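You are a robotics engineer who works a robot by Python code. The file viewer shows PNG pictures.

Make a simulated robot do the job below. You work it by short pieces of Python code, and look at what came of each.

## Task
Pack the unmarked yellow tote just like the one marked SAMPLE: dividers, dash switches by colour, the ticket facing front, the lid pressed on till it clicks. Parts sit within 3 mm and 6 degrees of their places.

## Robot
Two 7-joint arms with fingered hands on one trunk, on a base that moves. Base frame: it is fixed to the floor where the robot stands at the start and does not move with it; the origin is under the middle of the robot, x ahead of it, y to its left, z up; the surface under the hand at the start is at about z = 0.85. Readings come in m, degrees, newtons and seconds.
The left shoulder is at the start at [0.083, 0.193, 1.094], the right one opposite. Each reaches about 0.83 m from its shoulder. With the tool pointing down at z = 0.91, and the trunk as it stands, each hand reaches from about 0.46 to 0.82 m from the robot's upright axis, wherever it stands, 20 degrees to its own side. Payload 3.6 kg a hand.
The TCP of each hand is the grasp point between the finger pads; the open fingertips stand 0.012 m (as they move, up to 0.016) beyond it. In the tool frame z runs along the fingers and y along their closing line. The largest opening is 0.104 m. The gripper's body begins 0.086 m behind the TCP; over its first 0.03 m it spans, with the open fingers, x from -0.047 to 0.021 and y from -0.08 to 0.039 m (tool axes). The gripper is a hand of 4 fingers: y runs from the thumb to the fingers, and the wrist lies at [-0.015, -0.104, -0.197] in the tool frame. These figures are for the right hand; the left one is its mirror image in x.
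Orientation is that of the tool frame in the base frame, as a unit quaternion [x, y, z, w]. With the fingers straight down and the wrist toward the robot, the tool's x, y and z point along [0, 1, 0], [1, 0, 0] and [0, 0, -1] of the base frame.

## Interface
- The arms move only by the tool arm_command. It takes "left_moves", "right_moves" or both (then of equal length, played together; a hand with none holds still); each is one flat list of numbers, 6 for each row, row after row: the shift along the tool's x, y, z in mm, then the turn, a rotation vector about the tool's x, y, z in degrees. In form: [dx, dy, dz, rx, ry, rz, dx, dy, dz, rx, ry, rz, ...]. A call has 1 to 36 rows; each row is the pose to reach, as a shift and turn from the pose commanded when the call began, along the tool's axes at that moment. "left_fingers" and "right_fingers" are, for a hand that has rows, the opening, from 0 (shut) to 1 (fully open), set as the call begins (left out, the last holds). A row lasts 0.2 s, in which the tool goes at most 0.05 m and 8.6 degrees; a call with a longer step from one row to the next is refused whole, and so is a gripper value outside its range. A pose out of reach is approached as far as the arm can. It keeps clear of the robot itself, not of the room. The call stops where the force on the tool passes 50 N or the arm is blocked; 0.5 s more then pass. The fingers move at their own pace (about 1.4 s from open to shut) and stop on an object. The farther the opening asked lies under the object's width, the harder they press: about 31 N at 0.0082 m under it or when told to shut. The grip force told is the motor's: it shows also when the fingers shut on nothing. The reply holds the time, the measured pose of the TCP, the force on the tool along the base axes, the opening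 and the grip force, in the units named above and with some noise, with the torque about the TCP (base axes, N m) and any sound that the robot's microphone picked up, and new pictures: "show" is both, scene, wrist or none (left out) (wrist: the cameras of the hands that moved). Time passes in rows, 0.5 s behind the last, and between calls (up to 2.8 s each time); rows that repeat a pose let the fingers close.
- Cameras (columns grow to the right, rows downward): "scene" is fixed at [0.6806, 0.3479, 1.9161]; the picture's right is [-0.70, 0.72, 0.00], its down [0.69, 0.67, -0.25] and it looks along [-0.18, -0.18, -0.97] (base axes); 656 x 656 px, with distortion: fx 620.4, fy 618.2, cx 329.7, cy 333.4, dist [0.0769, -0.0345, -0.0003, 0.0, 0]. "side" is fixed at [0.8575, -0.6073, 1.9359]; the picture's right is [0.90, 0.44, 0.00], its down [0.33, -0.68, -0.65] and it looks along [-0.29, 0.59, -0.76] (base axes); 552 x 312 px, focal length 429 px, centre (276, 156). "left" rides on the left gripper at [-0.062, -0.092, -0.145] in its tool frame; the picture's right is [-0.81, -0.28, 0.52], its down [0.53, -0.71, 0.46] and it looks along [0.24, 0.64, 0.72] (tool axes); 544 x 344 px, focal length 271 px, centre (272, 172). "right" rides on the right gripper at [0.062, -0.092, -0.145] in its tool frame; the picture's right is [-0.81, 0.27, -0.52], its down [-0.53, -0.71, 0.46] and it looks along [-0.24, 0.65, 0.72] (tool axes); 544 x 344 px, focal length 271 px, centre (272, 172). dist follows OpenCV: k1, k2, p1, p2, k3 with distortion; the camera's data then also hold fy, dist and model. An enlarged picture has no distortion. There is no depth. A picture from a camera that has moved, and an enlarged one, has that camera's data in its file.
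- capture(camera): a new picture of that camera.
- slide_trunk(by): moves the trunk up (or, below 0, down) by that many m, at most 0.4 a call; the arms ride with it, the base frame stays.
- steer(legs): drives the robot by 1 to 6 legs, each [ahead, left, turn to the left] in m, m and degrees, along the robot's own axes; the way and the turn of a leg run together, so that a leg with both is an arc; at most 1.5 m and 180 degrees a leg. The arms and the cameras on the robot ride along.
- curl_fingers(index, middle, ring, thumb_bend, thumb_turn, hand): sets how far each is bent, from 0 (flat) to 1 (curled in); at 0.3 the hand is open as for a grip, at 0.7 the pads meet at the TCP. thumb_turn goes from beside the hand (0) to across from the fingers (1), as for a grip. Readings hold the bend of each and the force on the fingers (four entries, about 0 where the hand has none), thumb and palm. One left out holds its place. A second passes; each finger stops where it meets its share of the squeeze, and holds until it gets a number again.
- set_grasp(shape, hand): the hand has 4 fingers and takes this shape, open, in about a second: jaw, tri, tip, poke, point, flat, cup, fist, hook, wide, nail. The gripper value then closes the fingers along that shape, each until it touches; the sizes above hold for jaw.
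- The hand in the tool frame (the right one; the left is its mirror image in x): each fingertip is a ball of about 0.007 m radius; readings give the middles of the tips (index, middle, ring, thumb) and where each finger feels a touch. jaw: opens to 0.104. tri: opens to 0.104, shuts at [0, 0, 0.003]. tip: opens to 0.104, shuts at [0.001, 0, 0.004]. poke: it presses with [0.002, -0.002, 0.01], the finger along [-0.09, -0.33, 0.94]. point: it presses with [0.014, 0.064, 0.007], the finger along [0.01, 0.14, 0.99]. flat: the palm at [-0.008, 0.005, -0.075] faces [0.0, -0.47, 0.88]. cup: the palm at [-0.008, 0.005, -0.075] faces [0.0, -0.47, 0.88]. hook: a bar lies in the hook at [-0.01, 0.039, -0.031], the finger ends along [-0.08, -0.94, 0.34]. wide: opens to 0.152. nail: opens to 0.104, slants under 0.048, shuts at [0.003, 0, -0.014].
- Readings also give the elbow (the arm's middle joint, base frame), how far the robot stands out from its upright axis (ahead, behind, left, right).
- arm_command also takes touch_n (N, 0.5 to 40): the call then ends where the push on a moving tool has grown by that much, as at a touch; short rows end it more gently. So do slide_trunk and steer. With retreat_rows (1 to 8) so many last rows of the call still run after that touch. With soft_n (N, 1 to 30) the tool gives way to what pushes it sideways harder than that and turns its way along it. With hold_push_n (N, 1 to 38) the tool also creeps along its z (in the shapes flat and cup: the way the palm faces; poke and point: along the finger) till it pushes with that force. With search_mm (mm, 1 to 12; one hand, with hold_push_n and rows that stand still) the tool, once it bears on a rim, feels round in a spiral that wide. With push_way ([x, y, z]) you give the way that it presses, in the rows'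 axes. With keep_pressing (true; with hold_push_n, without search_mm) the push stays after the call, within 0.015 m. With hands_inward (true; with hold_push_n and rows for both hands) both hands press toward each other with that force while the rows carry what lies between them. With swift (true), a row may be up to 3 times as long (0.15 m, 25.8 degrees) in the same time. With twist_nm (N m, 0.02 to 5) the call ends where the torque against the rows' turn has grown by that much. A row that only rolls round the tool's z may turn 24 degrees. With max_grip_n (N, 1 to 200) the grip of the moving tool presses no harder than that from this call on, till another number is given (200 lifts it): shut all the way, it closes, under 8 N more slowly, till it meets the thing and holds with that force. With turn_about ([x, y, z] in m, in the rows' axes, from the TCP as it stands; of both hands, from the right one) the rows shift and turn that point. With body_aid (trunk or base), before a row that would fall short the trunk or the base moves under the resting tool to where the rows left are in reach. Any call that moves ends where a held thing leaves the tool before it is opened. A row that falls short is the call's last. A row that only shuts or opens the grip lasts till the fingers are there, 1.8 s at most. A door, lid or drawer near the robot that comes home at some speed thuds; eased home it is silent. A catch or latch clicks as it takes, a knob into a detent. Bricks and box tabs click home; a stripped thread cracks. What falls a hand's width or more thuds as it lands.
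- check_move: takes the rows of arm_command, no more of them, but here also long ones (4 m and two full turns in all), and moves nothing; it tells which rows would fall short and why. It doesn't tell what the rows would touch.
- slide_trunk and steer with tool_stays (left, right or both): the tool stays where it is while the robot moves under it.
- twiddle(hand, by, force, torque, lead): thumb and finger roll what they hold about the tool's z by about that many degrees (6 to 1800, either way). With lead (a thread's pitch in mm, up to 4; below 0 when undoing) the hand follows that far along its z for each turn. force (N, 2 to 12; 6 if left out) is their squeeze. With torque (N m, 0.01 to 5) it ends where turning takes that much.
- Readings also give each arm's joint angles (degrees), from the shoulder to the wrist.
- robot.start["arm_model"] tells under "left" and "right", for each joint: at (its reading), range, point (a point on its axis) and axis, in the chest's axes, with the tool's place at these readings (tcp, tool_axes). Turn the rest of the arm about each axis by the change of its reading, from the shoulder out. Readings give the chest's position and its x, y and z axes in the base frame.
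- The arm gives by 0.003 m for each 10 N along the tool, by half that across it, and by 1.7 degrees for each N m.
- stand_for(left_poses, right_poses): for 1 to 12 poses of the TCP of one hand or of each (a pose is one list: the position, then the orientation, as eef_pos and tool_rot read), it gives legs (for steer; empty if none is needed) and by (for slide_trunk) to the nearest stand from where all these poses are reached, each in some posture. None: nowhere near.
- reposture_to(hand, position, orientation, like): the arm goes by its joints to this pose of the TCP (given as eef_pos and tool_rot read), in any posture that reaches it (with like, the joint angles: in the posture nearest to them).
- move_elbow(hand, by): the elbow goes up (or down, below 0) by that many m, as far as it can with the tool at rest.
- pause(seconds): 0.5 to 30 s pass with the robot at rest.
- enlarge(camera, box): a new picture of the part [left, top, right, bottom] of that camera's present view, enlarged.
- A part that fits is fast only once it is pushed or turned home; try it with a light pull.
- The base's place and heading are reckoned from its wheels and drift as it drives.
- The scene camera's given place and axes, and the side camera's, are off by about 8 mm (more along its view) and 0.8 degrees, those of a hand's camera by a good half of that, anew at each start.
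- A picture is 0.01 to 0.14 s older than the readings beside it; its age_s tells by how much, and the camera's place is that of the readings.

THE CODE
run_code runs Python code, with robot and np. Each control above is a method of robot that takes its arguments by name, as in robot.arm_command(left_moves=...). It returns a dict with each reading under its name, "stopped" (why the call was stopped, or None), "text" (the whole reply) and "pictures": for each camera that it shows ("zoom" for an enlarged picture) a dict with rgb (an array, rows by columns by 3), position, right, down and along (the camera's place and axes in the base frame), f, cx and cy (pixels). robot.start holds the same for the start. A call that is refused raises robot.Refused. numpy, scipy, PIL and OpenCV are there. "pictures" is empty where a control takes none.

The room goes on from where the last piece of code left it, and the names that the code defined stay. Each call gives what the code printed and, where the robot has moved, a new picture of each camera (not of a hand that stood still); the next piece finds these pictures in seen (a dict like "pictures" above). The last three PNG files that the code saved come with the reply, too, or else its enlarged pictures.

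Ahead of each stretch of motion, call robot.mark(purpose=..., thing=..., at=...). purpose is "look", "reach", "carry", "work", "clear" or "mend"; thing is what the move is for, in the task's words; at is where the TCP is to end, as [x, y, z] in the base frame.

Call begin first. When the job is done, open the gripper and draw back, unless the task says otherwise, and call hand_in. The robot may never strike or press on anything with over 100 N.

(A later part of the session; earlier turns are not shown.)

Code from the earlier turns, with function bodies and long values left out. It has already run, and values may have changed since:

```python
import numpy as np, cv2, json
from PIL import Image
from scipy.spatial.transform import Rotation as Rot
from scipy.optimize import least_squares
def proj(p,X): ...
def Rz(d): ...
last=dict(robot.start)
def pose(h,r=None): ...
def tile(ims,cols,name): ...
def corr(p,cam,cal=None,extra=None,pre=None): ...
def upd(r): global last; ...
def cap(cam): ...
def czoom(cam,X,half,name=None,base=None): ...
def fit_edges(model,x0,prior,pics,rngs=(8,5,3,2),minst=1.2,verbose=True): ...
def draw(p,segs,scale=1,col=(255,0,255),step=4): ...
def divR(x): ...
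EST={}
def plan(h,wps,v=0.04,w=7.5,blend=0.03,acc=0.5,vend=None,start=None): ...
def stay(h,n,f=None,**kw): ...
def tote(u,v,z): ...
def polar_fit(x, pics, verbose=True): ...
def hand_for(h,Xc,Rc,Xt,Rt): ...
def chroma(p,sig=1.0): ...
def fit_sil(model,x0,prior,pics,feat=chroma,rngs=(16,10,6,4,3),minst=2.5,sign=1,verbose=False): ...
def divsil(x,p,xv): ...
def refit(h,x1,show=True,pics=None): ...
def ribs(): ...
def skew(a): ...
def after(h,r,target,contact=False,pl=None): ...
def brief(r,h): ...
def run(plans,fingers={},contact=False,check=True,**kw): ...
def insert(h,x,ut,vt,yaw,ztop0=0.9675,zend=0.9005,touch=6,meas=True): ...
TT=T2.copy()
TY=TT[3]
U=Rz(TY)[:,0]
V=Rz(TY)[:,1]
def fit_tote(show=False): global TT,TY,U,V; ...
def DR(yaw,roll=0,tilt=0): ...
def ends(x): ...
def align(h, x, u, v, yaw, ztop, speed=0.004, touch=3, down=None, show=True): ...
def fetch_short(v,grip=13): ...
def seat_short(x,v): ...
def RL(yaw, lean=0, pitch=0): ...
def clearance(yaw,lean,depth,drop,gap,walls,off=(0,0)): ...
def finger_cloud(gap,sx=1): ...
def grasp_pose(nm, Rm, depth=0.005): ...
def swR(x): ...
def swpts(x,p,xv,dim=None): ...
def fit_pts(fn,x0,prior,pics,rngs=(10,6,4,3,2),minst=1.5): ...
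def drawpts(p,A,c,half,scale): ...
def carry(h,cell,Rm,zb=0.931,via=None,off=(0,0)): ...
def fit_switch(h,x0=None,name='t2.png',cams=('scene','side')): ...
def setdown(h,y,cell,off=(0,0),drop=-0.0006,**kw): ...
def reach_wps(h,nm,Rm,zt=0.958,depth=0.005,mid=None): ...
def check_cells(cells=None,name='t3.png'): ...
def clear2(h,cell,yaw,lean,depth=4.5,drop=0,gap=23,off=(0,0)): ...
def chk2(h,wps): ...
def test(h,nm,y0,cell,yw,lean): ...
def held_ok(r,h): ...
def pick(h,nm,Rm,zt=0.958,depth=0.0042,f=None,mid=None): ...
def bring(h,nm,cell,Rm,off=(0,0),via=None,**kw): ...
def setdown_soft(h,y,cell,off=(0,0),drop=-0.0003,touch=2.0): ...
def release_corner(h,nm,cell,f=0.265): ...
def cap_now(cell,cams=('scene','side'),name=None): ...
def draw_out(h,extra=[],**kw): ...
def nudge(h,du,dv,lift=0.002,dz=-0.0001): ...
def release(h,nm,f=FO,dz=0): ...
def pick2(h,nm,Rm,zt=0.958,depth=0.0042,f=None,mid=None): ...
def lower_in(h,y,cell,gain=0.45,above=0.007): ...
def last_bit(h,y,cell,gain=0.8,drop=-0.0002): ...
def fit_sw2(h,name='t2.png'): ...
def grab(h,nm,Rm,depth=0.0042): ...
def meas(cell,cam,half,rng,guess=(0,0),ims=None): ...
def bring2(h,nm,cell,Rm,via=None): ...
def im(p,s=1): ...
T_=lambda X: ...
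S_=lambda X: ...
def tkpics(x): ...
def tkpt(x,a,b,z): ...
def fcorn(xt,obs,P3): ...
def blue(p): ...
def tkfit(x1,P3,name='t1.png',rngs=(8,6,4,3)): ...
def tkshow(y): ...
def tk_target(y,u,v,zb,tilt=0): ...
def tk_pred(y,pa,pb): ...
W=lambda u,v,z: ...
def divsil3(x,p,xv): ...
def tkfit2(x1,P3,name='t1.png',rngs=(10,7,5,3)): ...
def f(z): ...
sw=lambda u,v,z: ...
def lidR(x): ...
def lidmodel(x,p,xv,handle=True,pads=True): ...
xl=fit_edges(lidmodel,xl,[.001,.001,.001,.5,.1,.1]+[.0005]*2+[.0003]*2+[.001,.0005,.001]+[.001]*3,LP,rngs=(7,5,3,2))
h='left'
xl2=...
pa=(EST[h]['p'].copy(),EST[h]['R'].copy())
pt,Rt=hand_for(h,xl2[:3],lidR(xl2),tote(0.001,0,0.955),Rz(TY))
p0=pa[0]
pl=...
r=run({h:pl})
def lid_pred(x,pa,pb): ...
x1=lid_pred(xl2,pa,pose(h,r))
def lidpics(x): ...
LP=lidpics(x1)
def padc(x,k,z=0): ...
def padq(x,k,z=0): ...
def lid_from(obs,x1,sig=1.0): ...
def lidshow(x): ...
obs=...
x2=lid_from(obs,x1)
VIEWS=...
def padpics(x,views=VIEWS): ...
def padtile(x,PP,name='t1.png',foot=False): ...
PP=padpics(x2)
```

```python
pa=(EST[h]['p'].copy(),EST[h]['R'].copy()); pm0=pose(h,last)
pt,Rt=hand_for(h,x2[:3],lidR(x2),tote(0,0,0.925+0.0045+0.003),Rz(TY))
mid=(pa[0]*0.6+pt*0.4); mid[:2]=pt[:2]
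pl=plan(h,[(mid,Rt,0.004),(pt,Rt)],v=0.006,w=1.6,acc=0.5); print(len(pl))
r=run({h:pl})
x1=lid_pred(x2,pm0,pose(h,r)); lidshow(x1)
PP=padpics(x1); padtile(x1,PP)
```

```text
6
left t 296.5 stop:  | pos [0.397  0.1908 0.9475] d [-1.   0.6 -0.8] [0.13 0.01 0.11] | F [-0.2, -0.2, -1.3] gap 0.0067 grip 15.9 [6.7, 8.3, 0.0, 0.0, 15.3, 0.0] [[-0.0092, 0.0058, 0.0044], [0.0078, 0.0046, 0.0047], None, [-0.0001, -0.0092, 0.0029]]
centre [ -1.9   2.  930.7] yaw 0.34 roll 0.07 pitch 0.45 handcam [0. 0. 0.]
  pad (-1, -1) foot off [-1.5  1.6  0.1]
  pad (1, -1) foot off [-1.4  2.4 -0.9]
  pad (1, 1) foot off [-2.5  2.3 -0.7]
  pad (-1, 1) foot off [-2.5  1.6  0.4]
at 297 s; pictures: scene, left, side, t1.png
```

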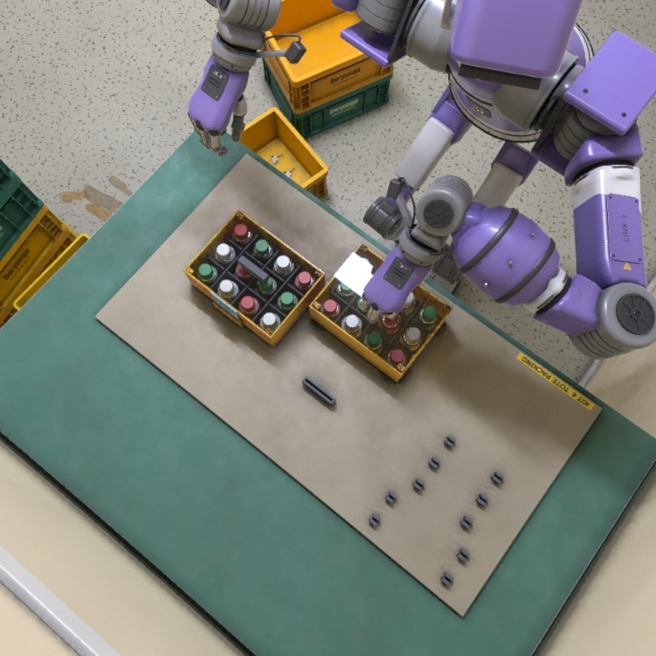

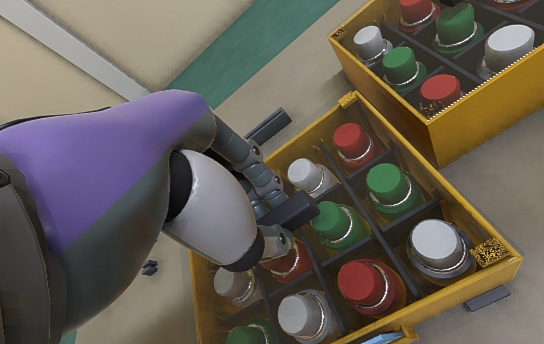

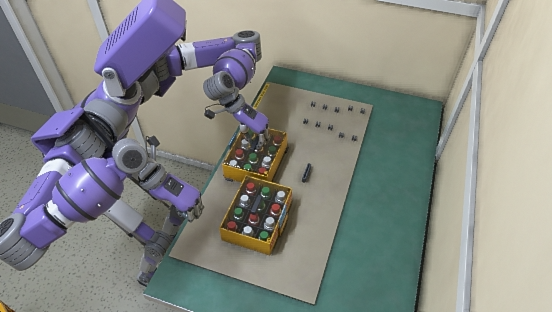

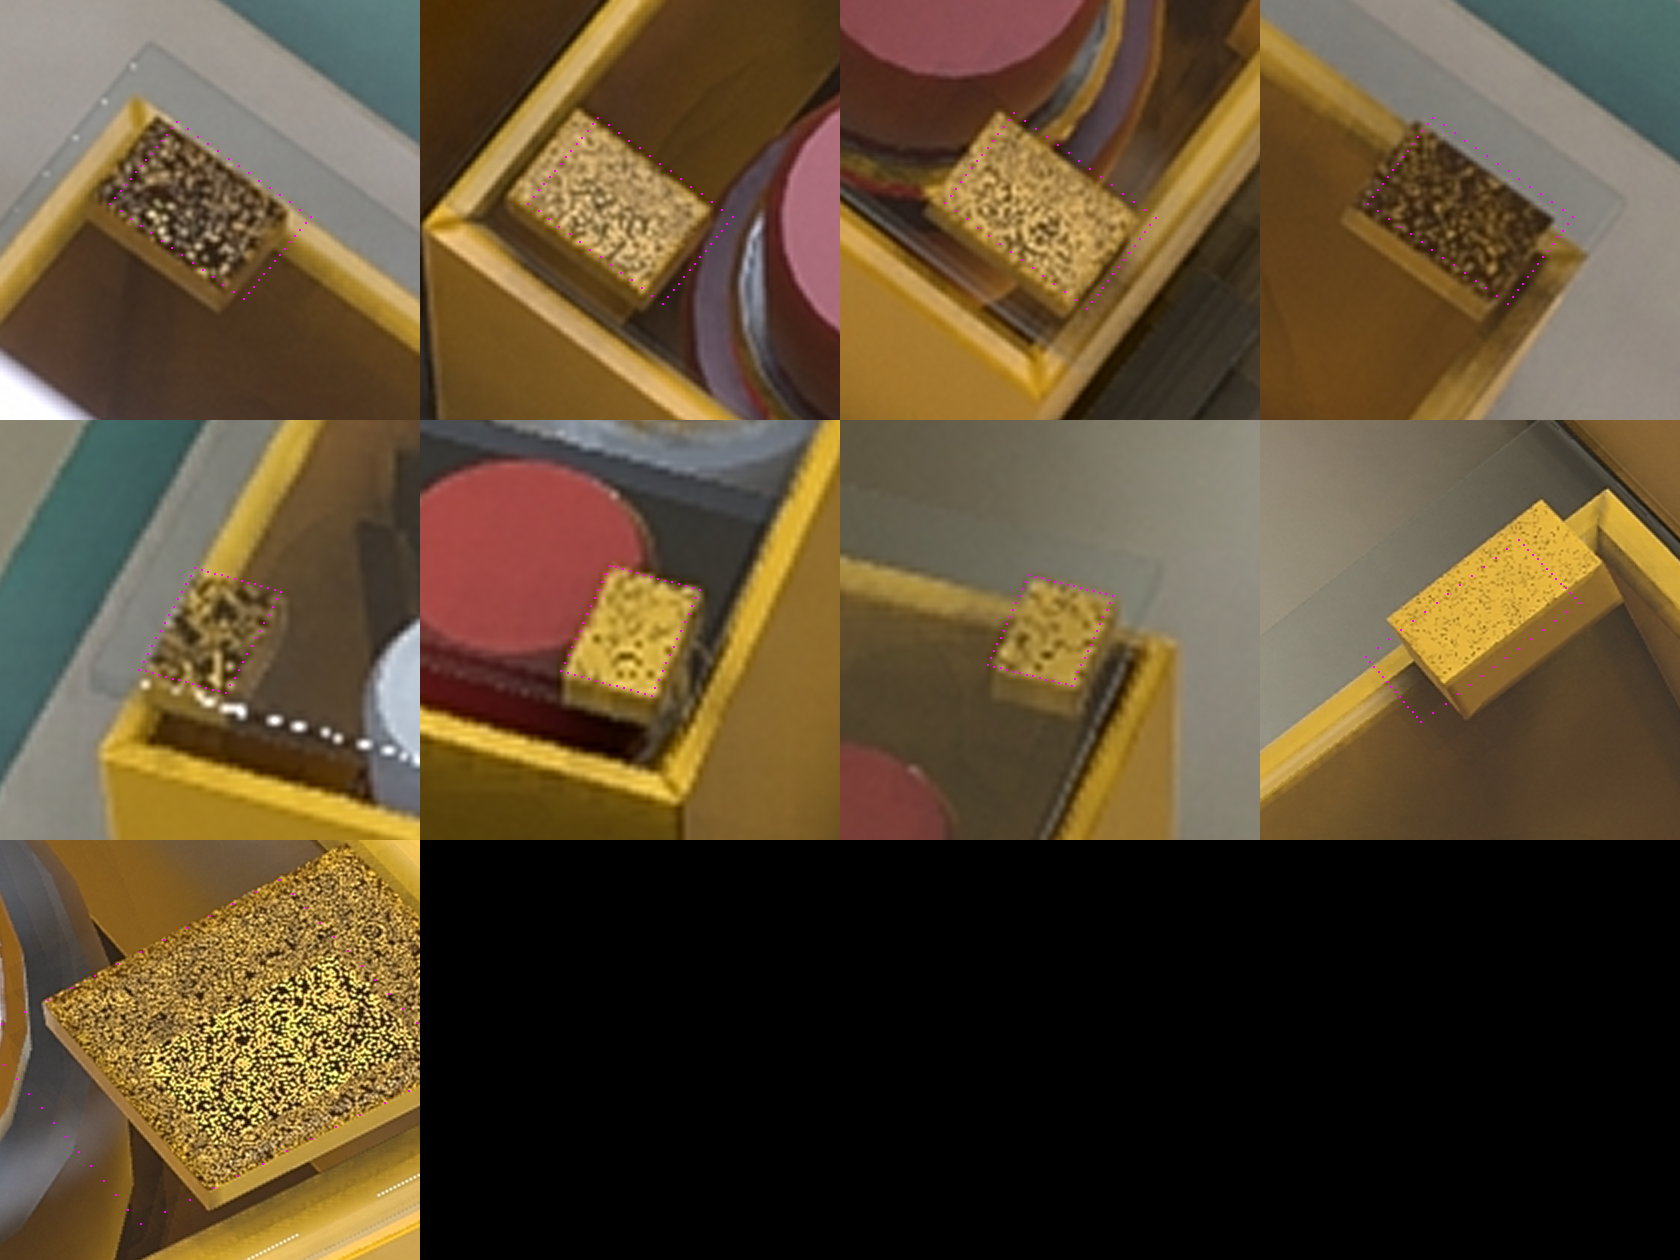

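```python
HF={'scene':52,'side':35,'left':105}
def from_tiles(x,PP,cs):
    obs=[]
    for (cam,k,p),c_ in zip(PP,cs):
        if c_ is None: continue
        o=x[13:16] if p.get('hand') else 0
        c0=proj(p,(padq(x,k)+o).mean(0))[0]; s=210/HF[cam]
        obs.append((p,k,c0+(np.array(c_)-210)/s,{'scene':0.6,'side':0.5,'left':2.0}[cam]))
    return lid_from(obs,x)
PH=0.0045
def lidshow(x):
    print('centre',T_(x[:3]),'yaw %.2f roll %.2f pitch %.2f'%(x[3]-TY,x[4],x[5]),'handcam',(x[13:]*1000).round(1))
    for k in [(-1,-1),(1,-1),(1,1),(-1,1)]:
        print('  pad',k,'foot off',(T_(padc(x,k,-PH))-[k[0]*x[6]*1000,k[1]*x[7]*1000,925]).round(1))
def padtile(x,PP,name='t1.png',foot=False,rim=False):
    ims=[]
    for cam,k,p in PP:
        o=x[13:16] if p.get('hand') else 0
        q=padq(x,k)+o; c_=proj(p,q.mean(0))[0]; hf=HF[cam]; s=210/hf
        a=np.array(Image.fromarray(p['rgb']).transform((420,420),Image.AFFINE,(1/s,0,c_[0]-hf,0,1/s,c_[1]-hf),Image.BICUBIC))
        L_=[(q[j],q[(j+1)%4],(255,0,255),14) for j in range(4)]
        if foot: qf=padq(x,k,-PH)+o; L_+=[(qf[j],qf[(j+1)%4],(0,255,255),10) for j in range(4)]
        if rim:
            for A_,B_ in [(0.0735,0.0975),(0.0705,0.0945)]:
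                c0=tote(k[0]*A_,k[1]*B_,TT[2])+o; L_+=[(c0,c0-k[0]*U*0.02,(0,0,255),22),(c0,c0-k[1]*V*0.02,(0,0,255),22)]
        for A_,B_,col,n in L_:
            uv=(proj(p,np.array([A_,B_]))-c_+hf)*s
            for t in np.linspace(0,1,n):
                u_,v_=(uv[0]*(1-t)+uv[1]*t).astype(int)
                if 0<=u_<419 and 0<=v_<419: a[v_:v_+2,u_:u_+2]=col
        ims.append(Image.fromarray(a))
    o=Image.new('RGB',(420*4,420*((len(ims)+3)//4)))
    for j,i in enumerate(ims): o.paste(i,(420*(j%4),420*(j//4)))
    o.save(name)
x3=from_tiles(x1,PP,[(194,202),(191,202),(194,209),(193,211),(212,211),(216,210),(216,211),(232,170),(279,176)]); lidshow(x3)
padtile(x3,PP,foot=True,rim=True)
```

```text
res [-0.   0.6  0.2  0.3 -0.6 -0.4  0.1 -0.7  0.3 -0.2 -0.5 -0.7 -0.1  0.5  0.2 -0.1 -0.3  0.1 -0.9 -1.6  0.2]
centre [ -1.1   1.  931.8] yaw 0.32 roll -0.20 pitch 0.24 handcam [-0.9 -1.6  0.2]
  pad (-1, -1) foot off [-0.6  0.6  2.9]
  pad (1, -1) foot off [-0.6  1.4  2.4]
  pad (1, 1) foot off [-1.6  1.3  1.8]
  pad (-1, 1) foot off [-1.6  0.6  2.3]
at 297 s; pictures: t1.png
```

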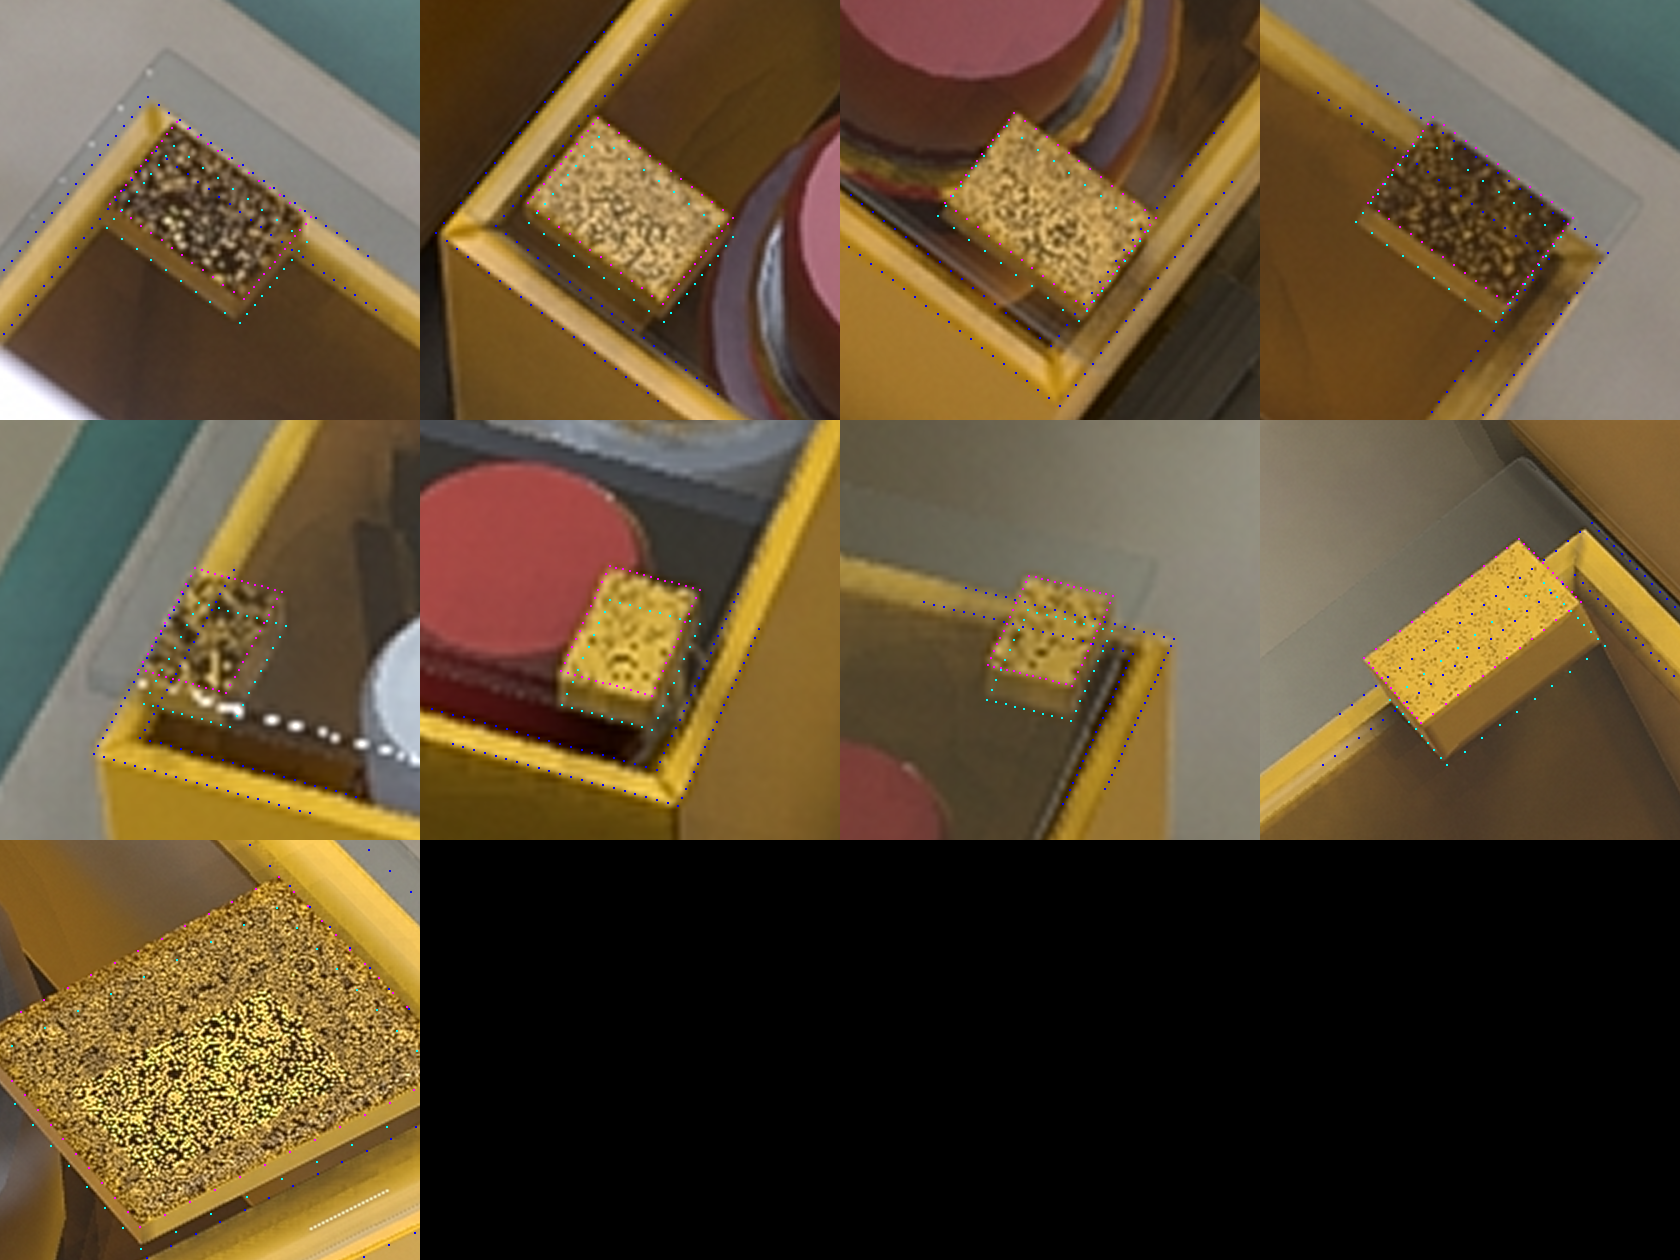

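```python
pm0=pose(h,last)
pt,Rt=hand_for(h,x3[:3],lidR(x3),x3[:3]+U*0.0007-V*0.00065-[0,0,0.0008],divR(np.r_[0,0,0,TY+0.04,0,0]))
e=EST[h]
r=run({h:[((e['p']+pt)/2,Rt),(pt,Rt)]},contact=True)
x1=lid_pred(x3,pm0,pose(h,r)); lidshow(x1)
x1=np.r_[tote(0,0,0.931),TY,0,0,x3[6:13],0,0,0]
PP=padpics(x1); padtile(x1,PP)
```

```text
left t 297.2 stop:  | pos [0.3995 0.1896 0.9476] d [0.7 0.  0.1] [ 0.07  0.25 -0.1 ] | F [0.1, 0.1, -1.2] gap 0.0067 grip 16.2 [6.8, 8.4, 0.1, 0.0, 15.2, 0.0] [[-0.0086, 0.0062, 0.0044], [0.0087, 0.0049, 0.0054], None, [0.0006, -0.0096, 0.0028]]
centre [  1.3  -0.4 931.9] yaw -0.16 roll -0.03 pitch 0.24 handcam [0. 0. 0.]
  pad (-1, -1) foot off [ 1.  -0.2  2.8]
  pad (1, -1) foot off [ 1.  -0.6  2.2]
  pad (1, 1) foot off [ 1.5 -0.7  2.1]
  pad (-1, 1) foot off [ 1.5 -0.3  2.7]
at 297 s; pictures: scene, side, t1.png
```

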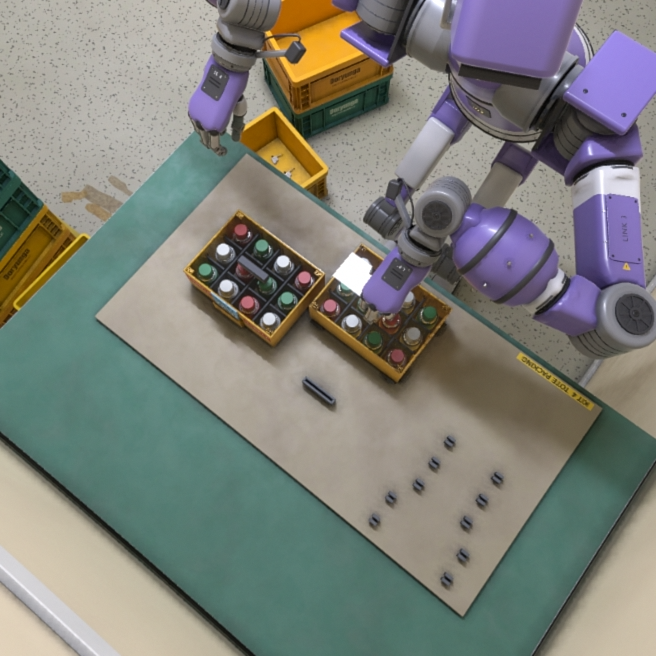

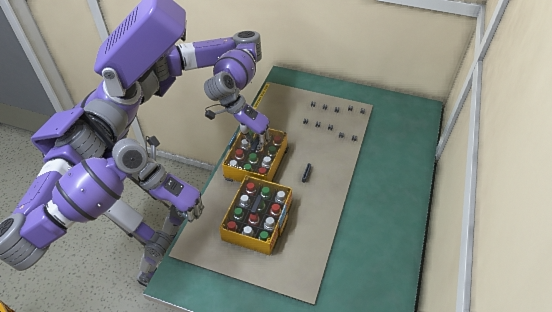

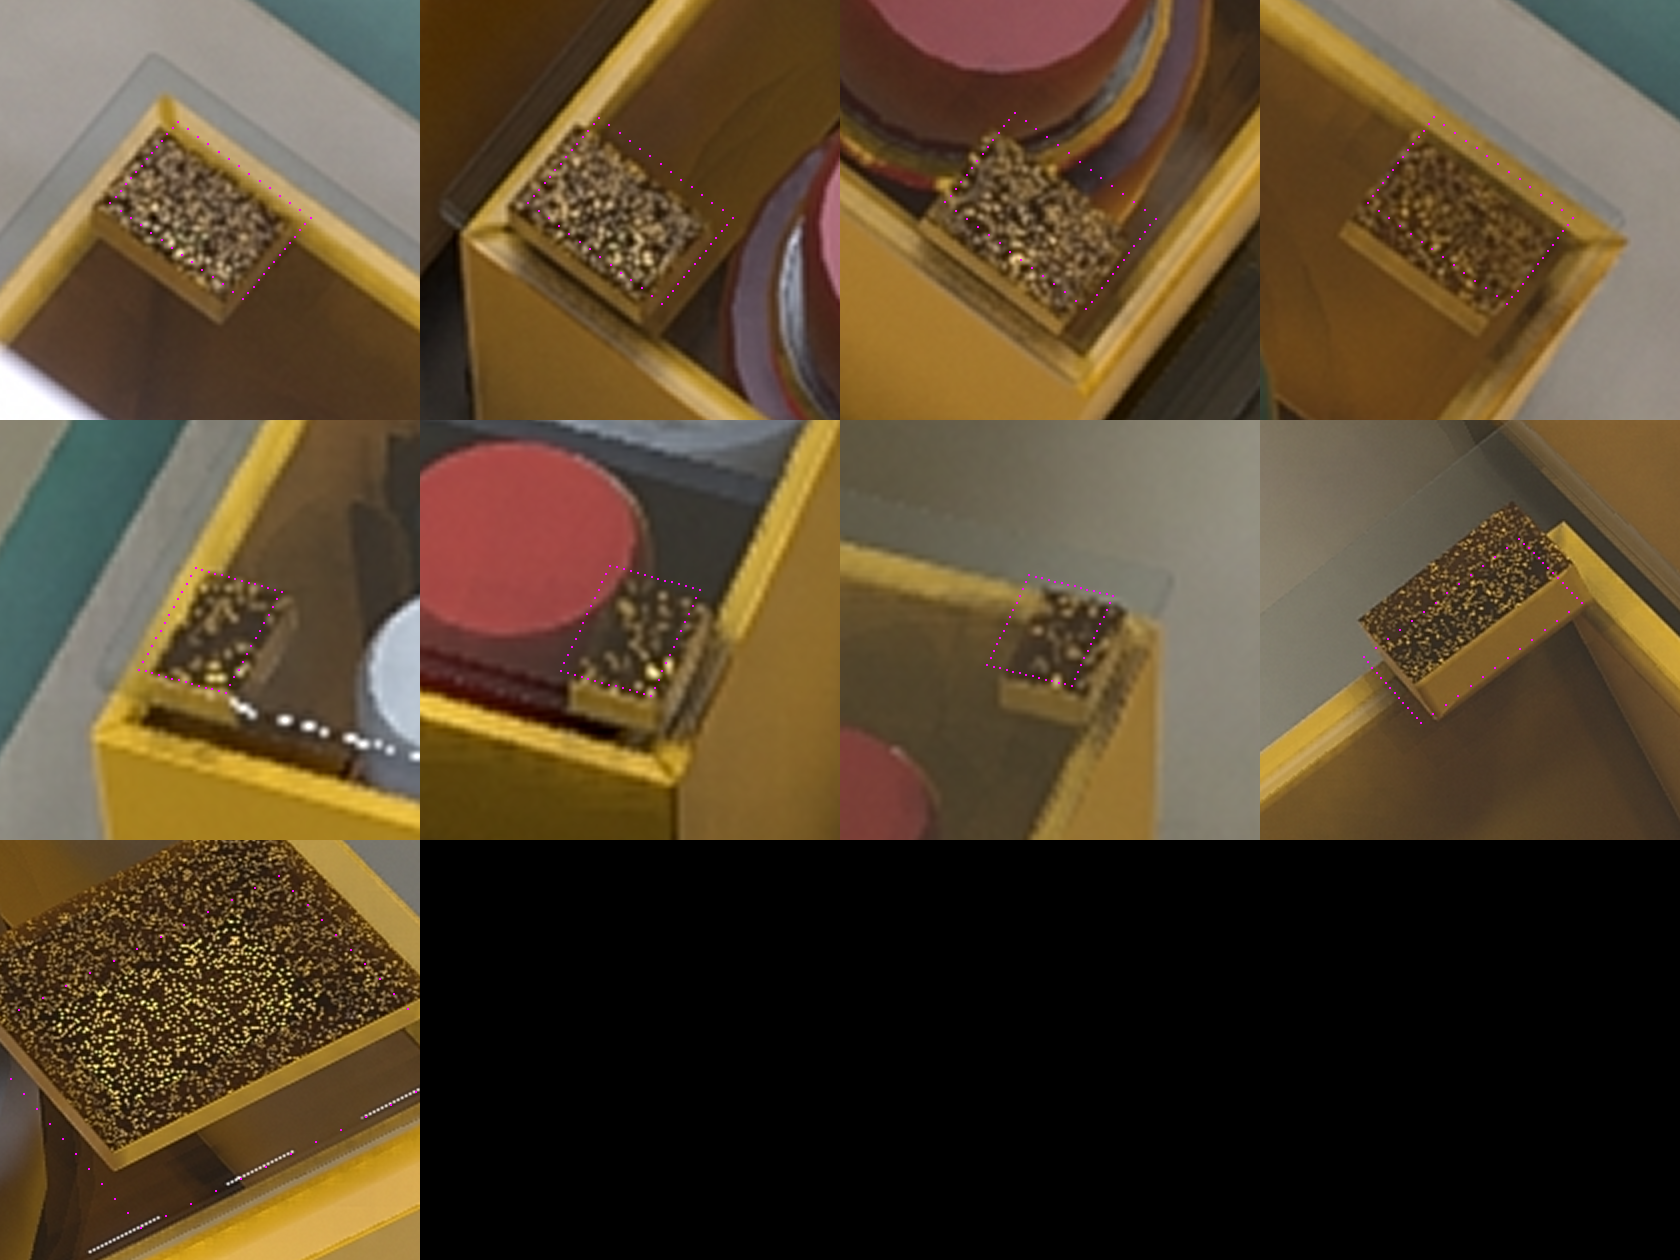

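```python
x4=from_tiles(x1,PP,[(194,215),(189,216),(191,226),(193,225),(217,214),(220,220),(225,219),(206,173),(182,138)]); lidshow(x4)
padtile(x4,PP,foot=True,rim=True)
print(last['left_joint angles'])
```

```text
res [ 0.6  0.7  0.9  0.3 -1.4 -1.3 -0.3 -0.6  1.4 -0.4  0.4 -0.7 -0.1  0.5 -0.3  0.3  0.2  0.   1.1 -0.4  0.3]
centre [  1.4  -0.5 931.2] yaw -0.12 roll -0.13 pitch 0.13 handcam [ 1.1 -0.4  0.3]
  pad (-1, -1) foot off [ 1.2 -0.4  2. ]
  pad (1, -1) foot off [ 1.3 -0.7  1.7]
  pad (1, 1) foot off [ 1.6 -0.7  1.3]
  pad (-1, 1) foot off [ 1.6 -0.4  1.6]
[120.0, 42.6, -74.9, 131.8, 58.4, -100.0, 80.0]
at 297 s; pictures: t1.png
```

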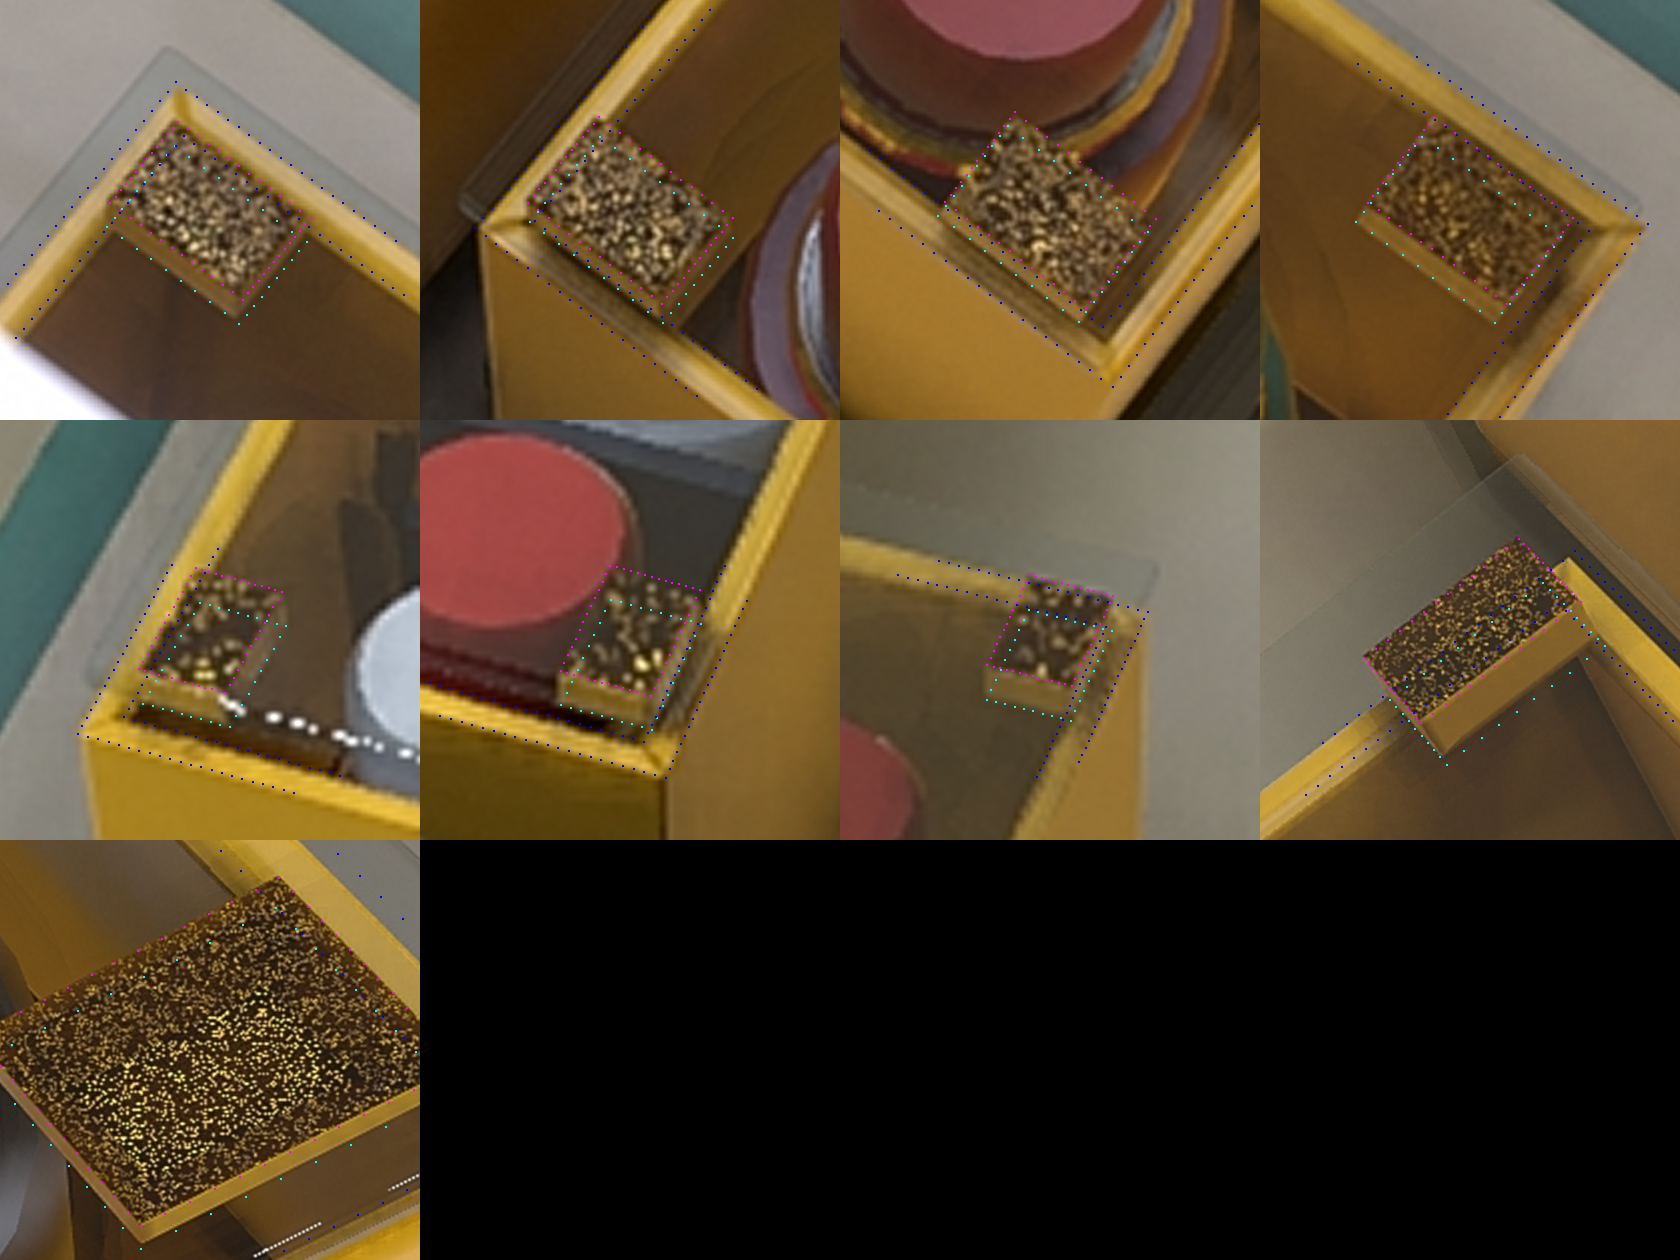

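```python
pm0=pose(h,last); e=EST[h]; p0=e['p'].copy(); d=-U*0.0006+V*0.0001
Rt=Rz(0.06)@e['R']
pl=[(p0+d+[0,0,-z],Rt) for z in (0.0006,0.0018,0.003,0.0042,0.0054,0.0066)]
r=run({h:pl},touch_n=4,contact=True)
print(r['text'][:400]); print(r['left_ft_torque'])
x1=np.r_[tote(0,0,0.9255),TY,0,0,x3[6:13],0,0,0]
PP=padpics(x1); padtile(x1,PP)
```

```text
left t 298.6 stop:  | pos [0.398  0.19   0.9422] d [-0.1  0.4  1.3] [ 0.08  0.09 -0.32] | F [-0.5, -0.6, 1.8] gap 0.0067 grip 16.0 [6.9, 8.6, 0.1, 0.0, 15.6, 0.1] [[-0.0093, 0.006, 0.004], [0.0079, 0.0054, 0.0047], None, [0.0005, -0.0091, 0.0034]]
time_s: 298.6
left_eef_pos: [0.398, 0.19, 0.9422]
left_tool_rot: [0.673, 0.739, 0.023, -0.013]
left_force: [-0.5, -0.6, 1.8]
left_ft_torque: [0.01, 0.0, -0.01]
left_finger_gap: 0.0067
left_finger_force: 16.0
left_shape: tri
left_bend: [0.68, 0.68, 1.0, 0.66, 1.0]
left_finger forces: [6.9, 8.6, 0.1, 0.0, 15.6, 0.1]
left_fingertips: [[-0.0102, 0.0098, 0.0035], [0.0085, 0.0097, 0.0052], [0.0258, -0.0
[0.01, 0.0, -0.01]
at 299 s; pictures: scene, left, side, t1.png
```

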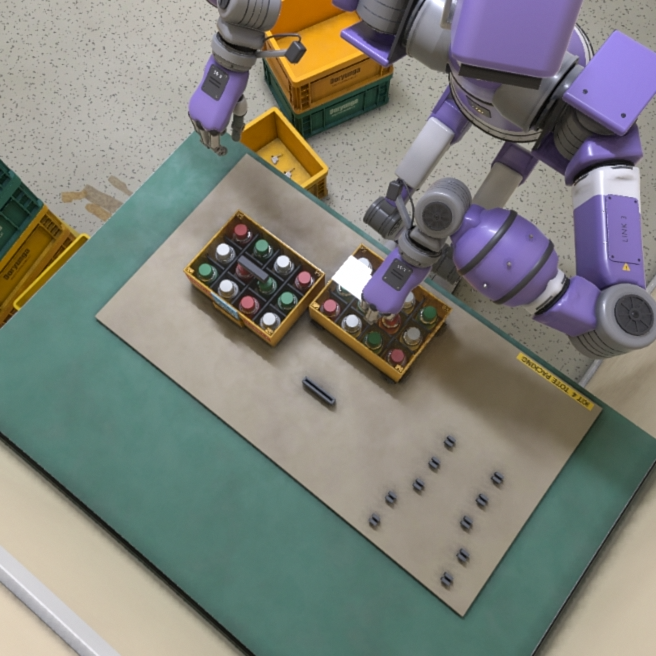

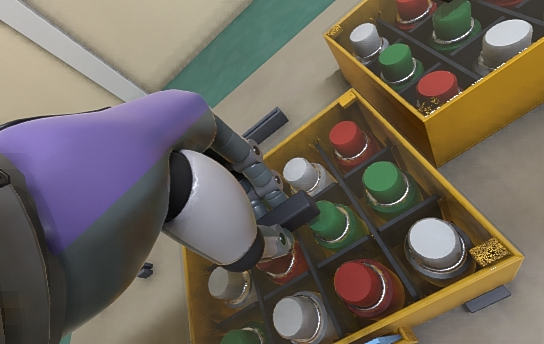

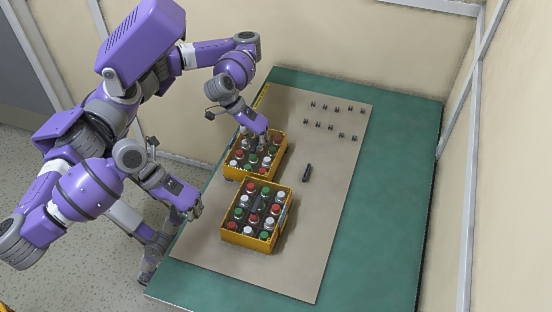

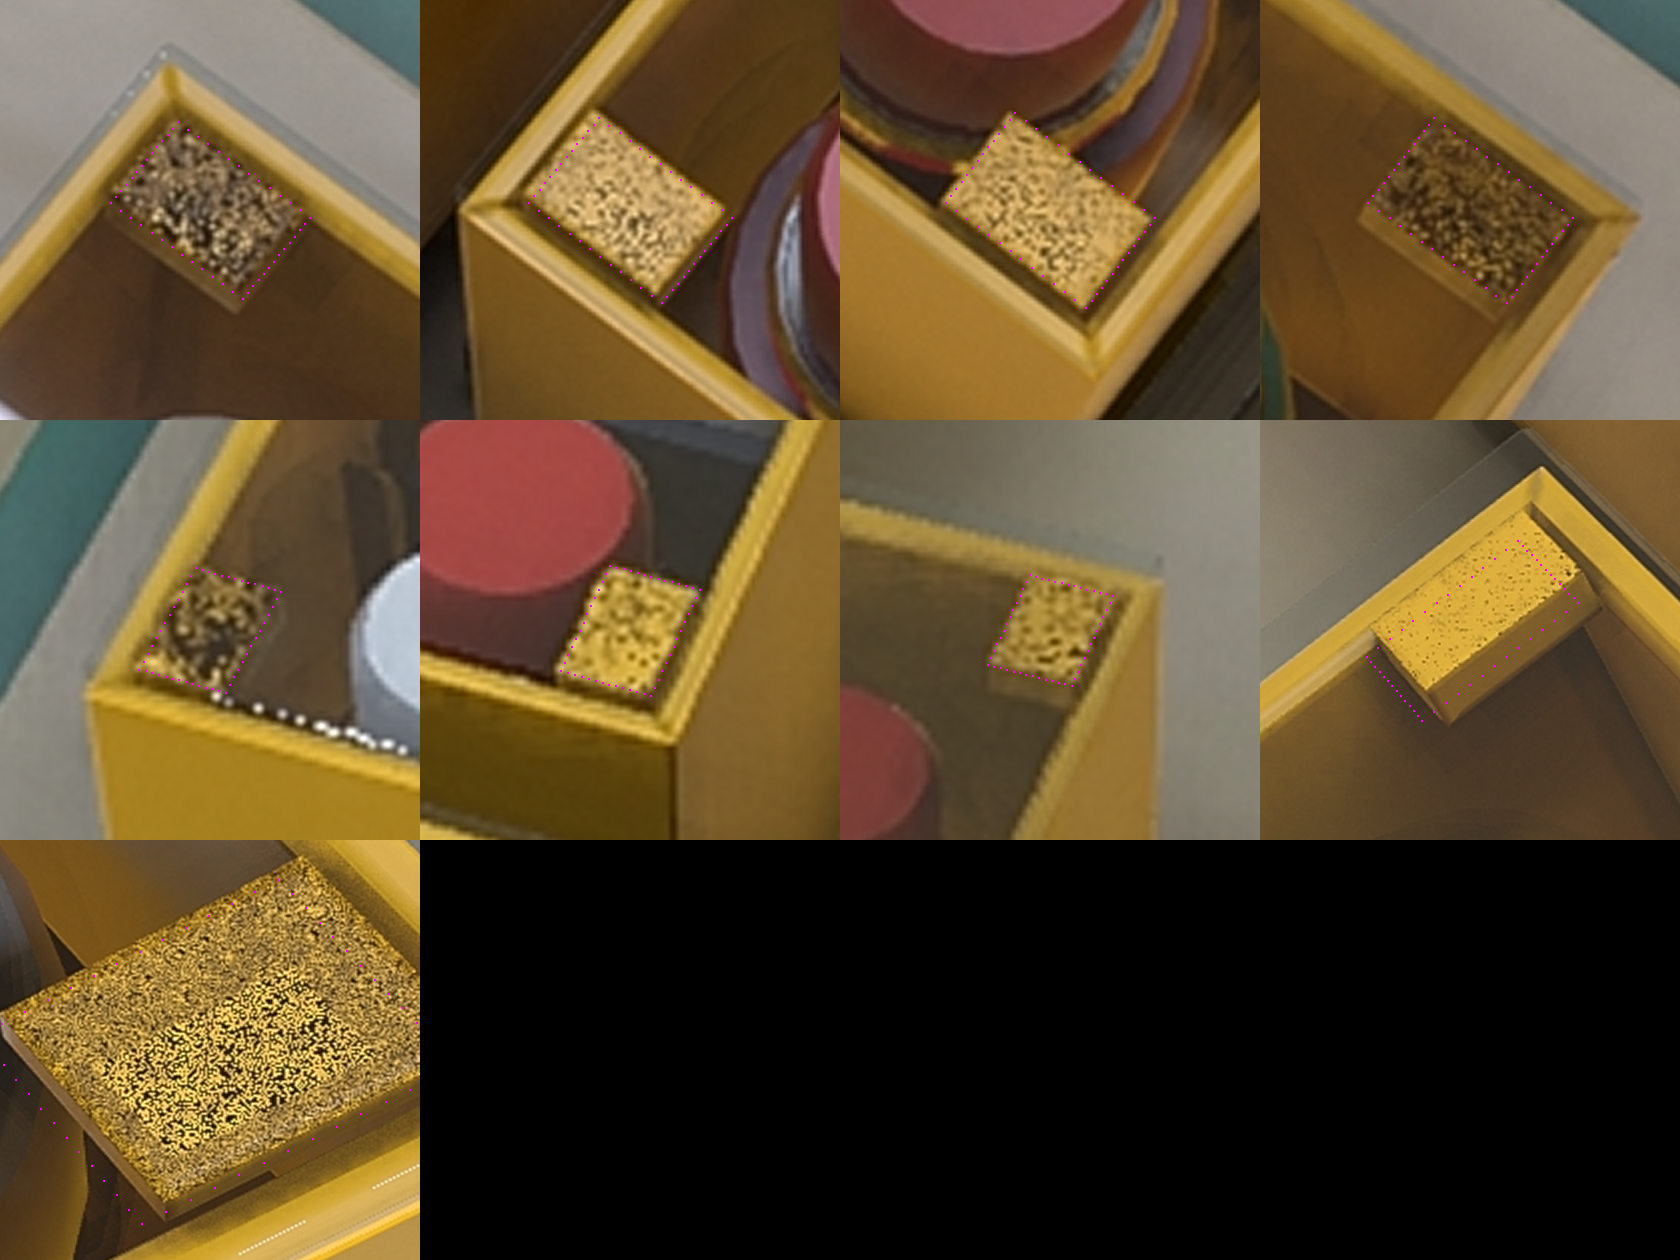

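```python
robot.mark(purpose='work',thing='lid',at=list(EST[h]['p']-[0,0,0.002]))
e=EST[h]; way=list(map(float,e['R'].T@np.array([0,0,-1.0])))
r=upd(robot.arm_command(left_moves=[0,0,0,0,0,0]*6,left_fingers=0.0,max_grip_n=24,hold_push_n=16,push_way=way))
print(r['text'])
```

```text
time_s: 300.0
left_eef_pos: [0.3986, 0.1903, 0.941]
left_tool_rot: [0.672, 0.74, 0.023, -0.009]
left_force: [-1.8, 1.1, 15.1]
left_mean force: [-1.03, 1.33, 12.71]
left_ft_torque: [-0.02, 0.12, -0.02]
left_finger_gap: 0.0066
left_finger_force: 23.3
left_shape: tri
left_bend: [0.69, 0.68, 1.0, 0.65, 1.0]
left_finger forces: [9.9, 16.7, 0.0, 0.2, 33.7, 0.0]
left_fingertips: [[-0.0086, 0.0101, 0.0031], [0.0059, 0.009, 0.004], [0.0258, -0.004, -0.0663], [-0.0003, -0.0131, 0.0017]]
left_touch: [[-0.0078, 0.0064, 0.0037], [0.0051, 0.0053, 0.0039], -, [-0.0009, -0.0098, 0.0046]]
left_joint angles: [118.9, 43.0, -75.2, 132.6, 56.8, -99.6, 80.4]
left_elbow: [0.2261, 0.4599, 1.0802]
right_eef_pos: [0.3991, -0.1601, 1.0324]
right_tool_rot: [0.665, 0.747, 0.002, 0.002]
right_force: [-0.3, 0.4, 0.4]
right_mean force: [0.0, 0.12, -0.02]
right_ft_torque: [0.0, 0.01, 0.03]
right_finger_gap: 0.0175
right_finger_force: 0.0
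right_shape: tip
right_bend: [0.63, 0.93, 0.95, 0.63, 1.0]
right_finger forces: [0.1, 0.1, 0.0, 0.0, 0.0, 0.0]
right_fingertips: [[0.0003, 0.0165, 0.0038], [-0.0093, -0.0041, -0.0463], [-0.0243, -0.0069, -0.0562], [-0.0005, -0.0159, 0.0026]]
right_joint angles: [149.6, 78.0, -86.2, 134.2, -96.4, 86.8, -123.5]
right_elbow: [0.1687, -0.4301, 1.1333]
left joints allow a turn about the tool's z of: [240.0, -120.0]
trunk travel left (down, up): [-0.323, 0.213]
robot x, y, heading: [-0.0571, 0.0405, 6.9]
stands out: [0.519, 0.281, 0.453, 0.557]
chest position: [0.0079, 0.0484, 1.1015]
chest axes: [[0.8314, 0.0995, -0.5467], [-0.1189, 0.9929, 0.0], [0.5429, 0.065, 0.8373]]
at 300 s; pictures: scene, side
```

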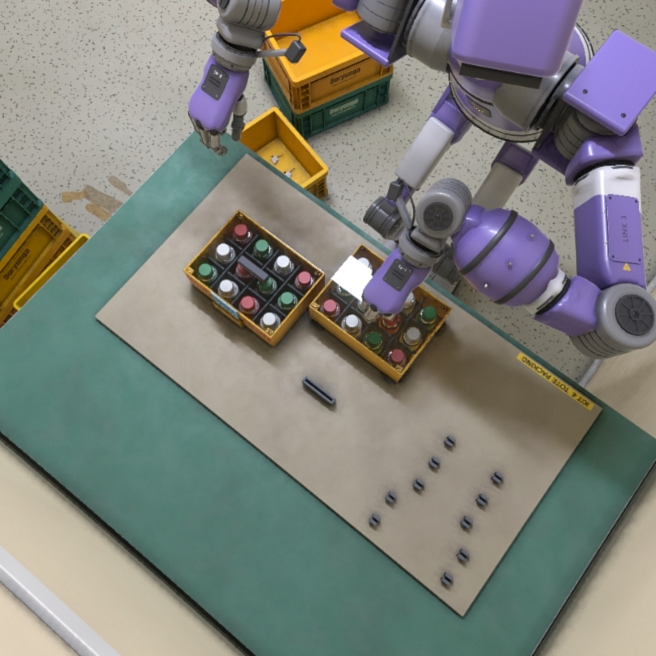

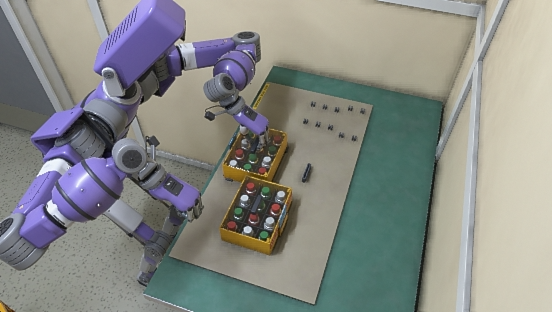

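```python
r=upd(robot.arm_command(left_moves=[0,0,0,0,0,0]*7,hold_push_n=26,push_way=way))
def lshow(r): print('\n'.join(l for l in r['text'].split('\n') if not l.startswith(('right','chest','stands','robot x','trunk','left joints','left_elbow','left_joint','left_bend','left_shape'))))
lshow(r)
```

```text
time_s: 301.6
left_eef_pos: [0.3988, 0.1894, 0.9399]
left_tool_rot: [0.671, 0.741, 0.023, -0.009]
left_force: [-2.2, 2.0, 24.4]
left_mean force: [-2.54, 3.19, 22.54]
left_ft_torque: [-0.07, 0.26, 0.08]
left_finger_gap: 0.0084
left_finger_force: 23.6
left_finger forces: [11.3, 15.0, 0.1, 0.0, 41.4, 0.0]
left_fingertips: [[-0.0085, 0.0091, 0.0028], [0.0059, 0.009, 0.004], [0.0258, -0.004, -0.0663], [-0.0007, -0.0138, 0.0025]]
left_touch: [[-0.0084, 0.0045, 0.0027], [0.006, 0.0046, 0.0049], -, [-0.002, -0.0124, 0.0049]]
heard: snap
at 302 s; pictures: scene, side
```

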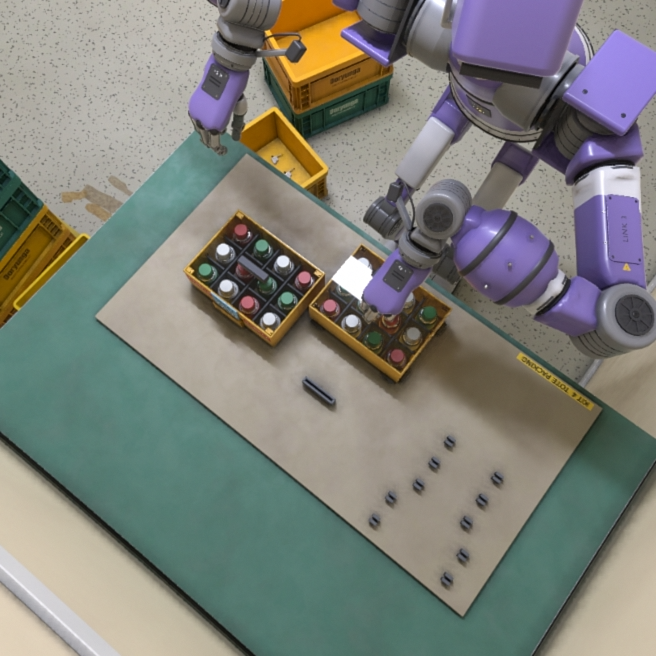

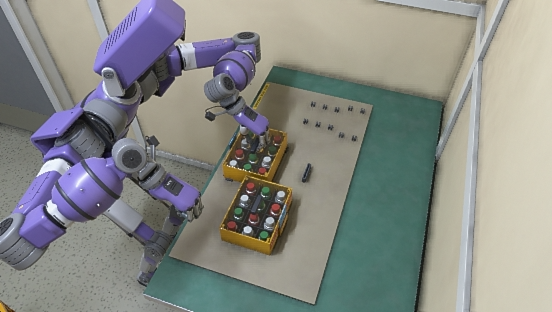

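```python
up=[-w for w in way]
r=upd(robot.arm_command(left_moves=[0,0,0,0,0,0]*6,hold_push_n=3,push_way=up))
lshow(r)
PP=padpics(x1); padtile(x1,PP,rim=True)
```

```text
time_s: 303.0
left_eef_pos: [0.3981, 0.1902, 0.9437]
left_tool_rot: [0.671, 0.741, 0.023, -0.013]
left_force: [-0.7, 2.5, -6.5]
left_mean force: [0.22, 1.56, 0.93]
left_ft_torque: [0.03, -0.05, 0.04]
left_finger_gap: 0.0076
left_finger_force: 23.7
left_finger forces: [10.0, 12.7, 0.0, 0.1, 22.3, 0.1]
left_fingertips: [[-0.0085, 0.0091, 0.0028], [0.0045, 0.0092, 0.0041], [0.0258, -0.004, -0.0663], [-0.0007, -0.0138, 0.0025]]
left_touch: [[-0.0087, 0.0051, 0.0028], [0.0051, 0.0054, 0.0044], -, [-0.0006, -0.0091, 0.0014]]
at 303 s; pictures: scene, left, side, t1.png
```

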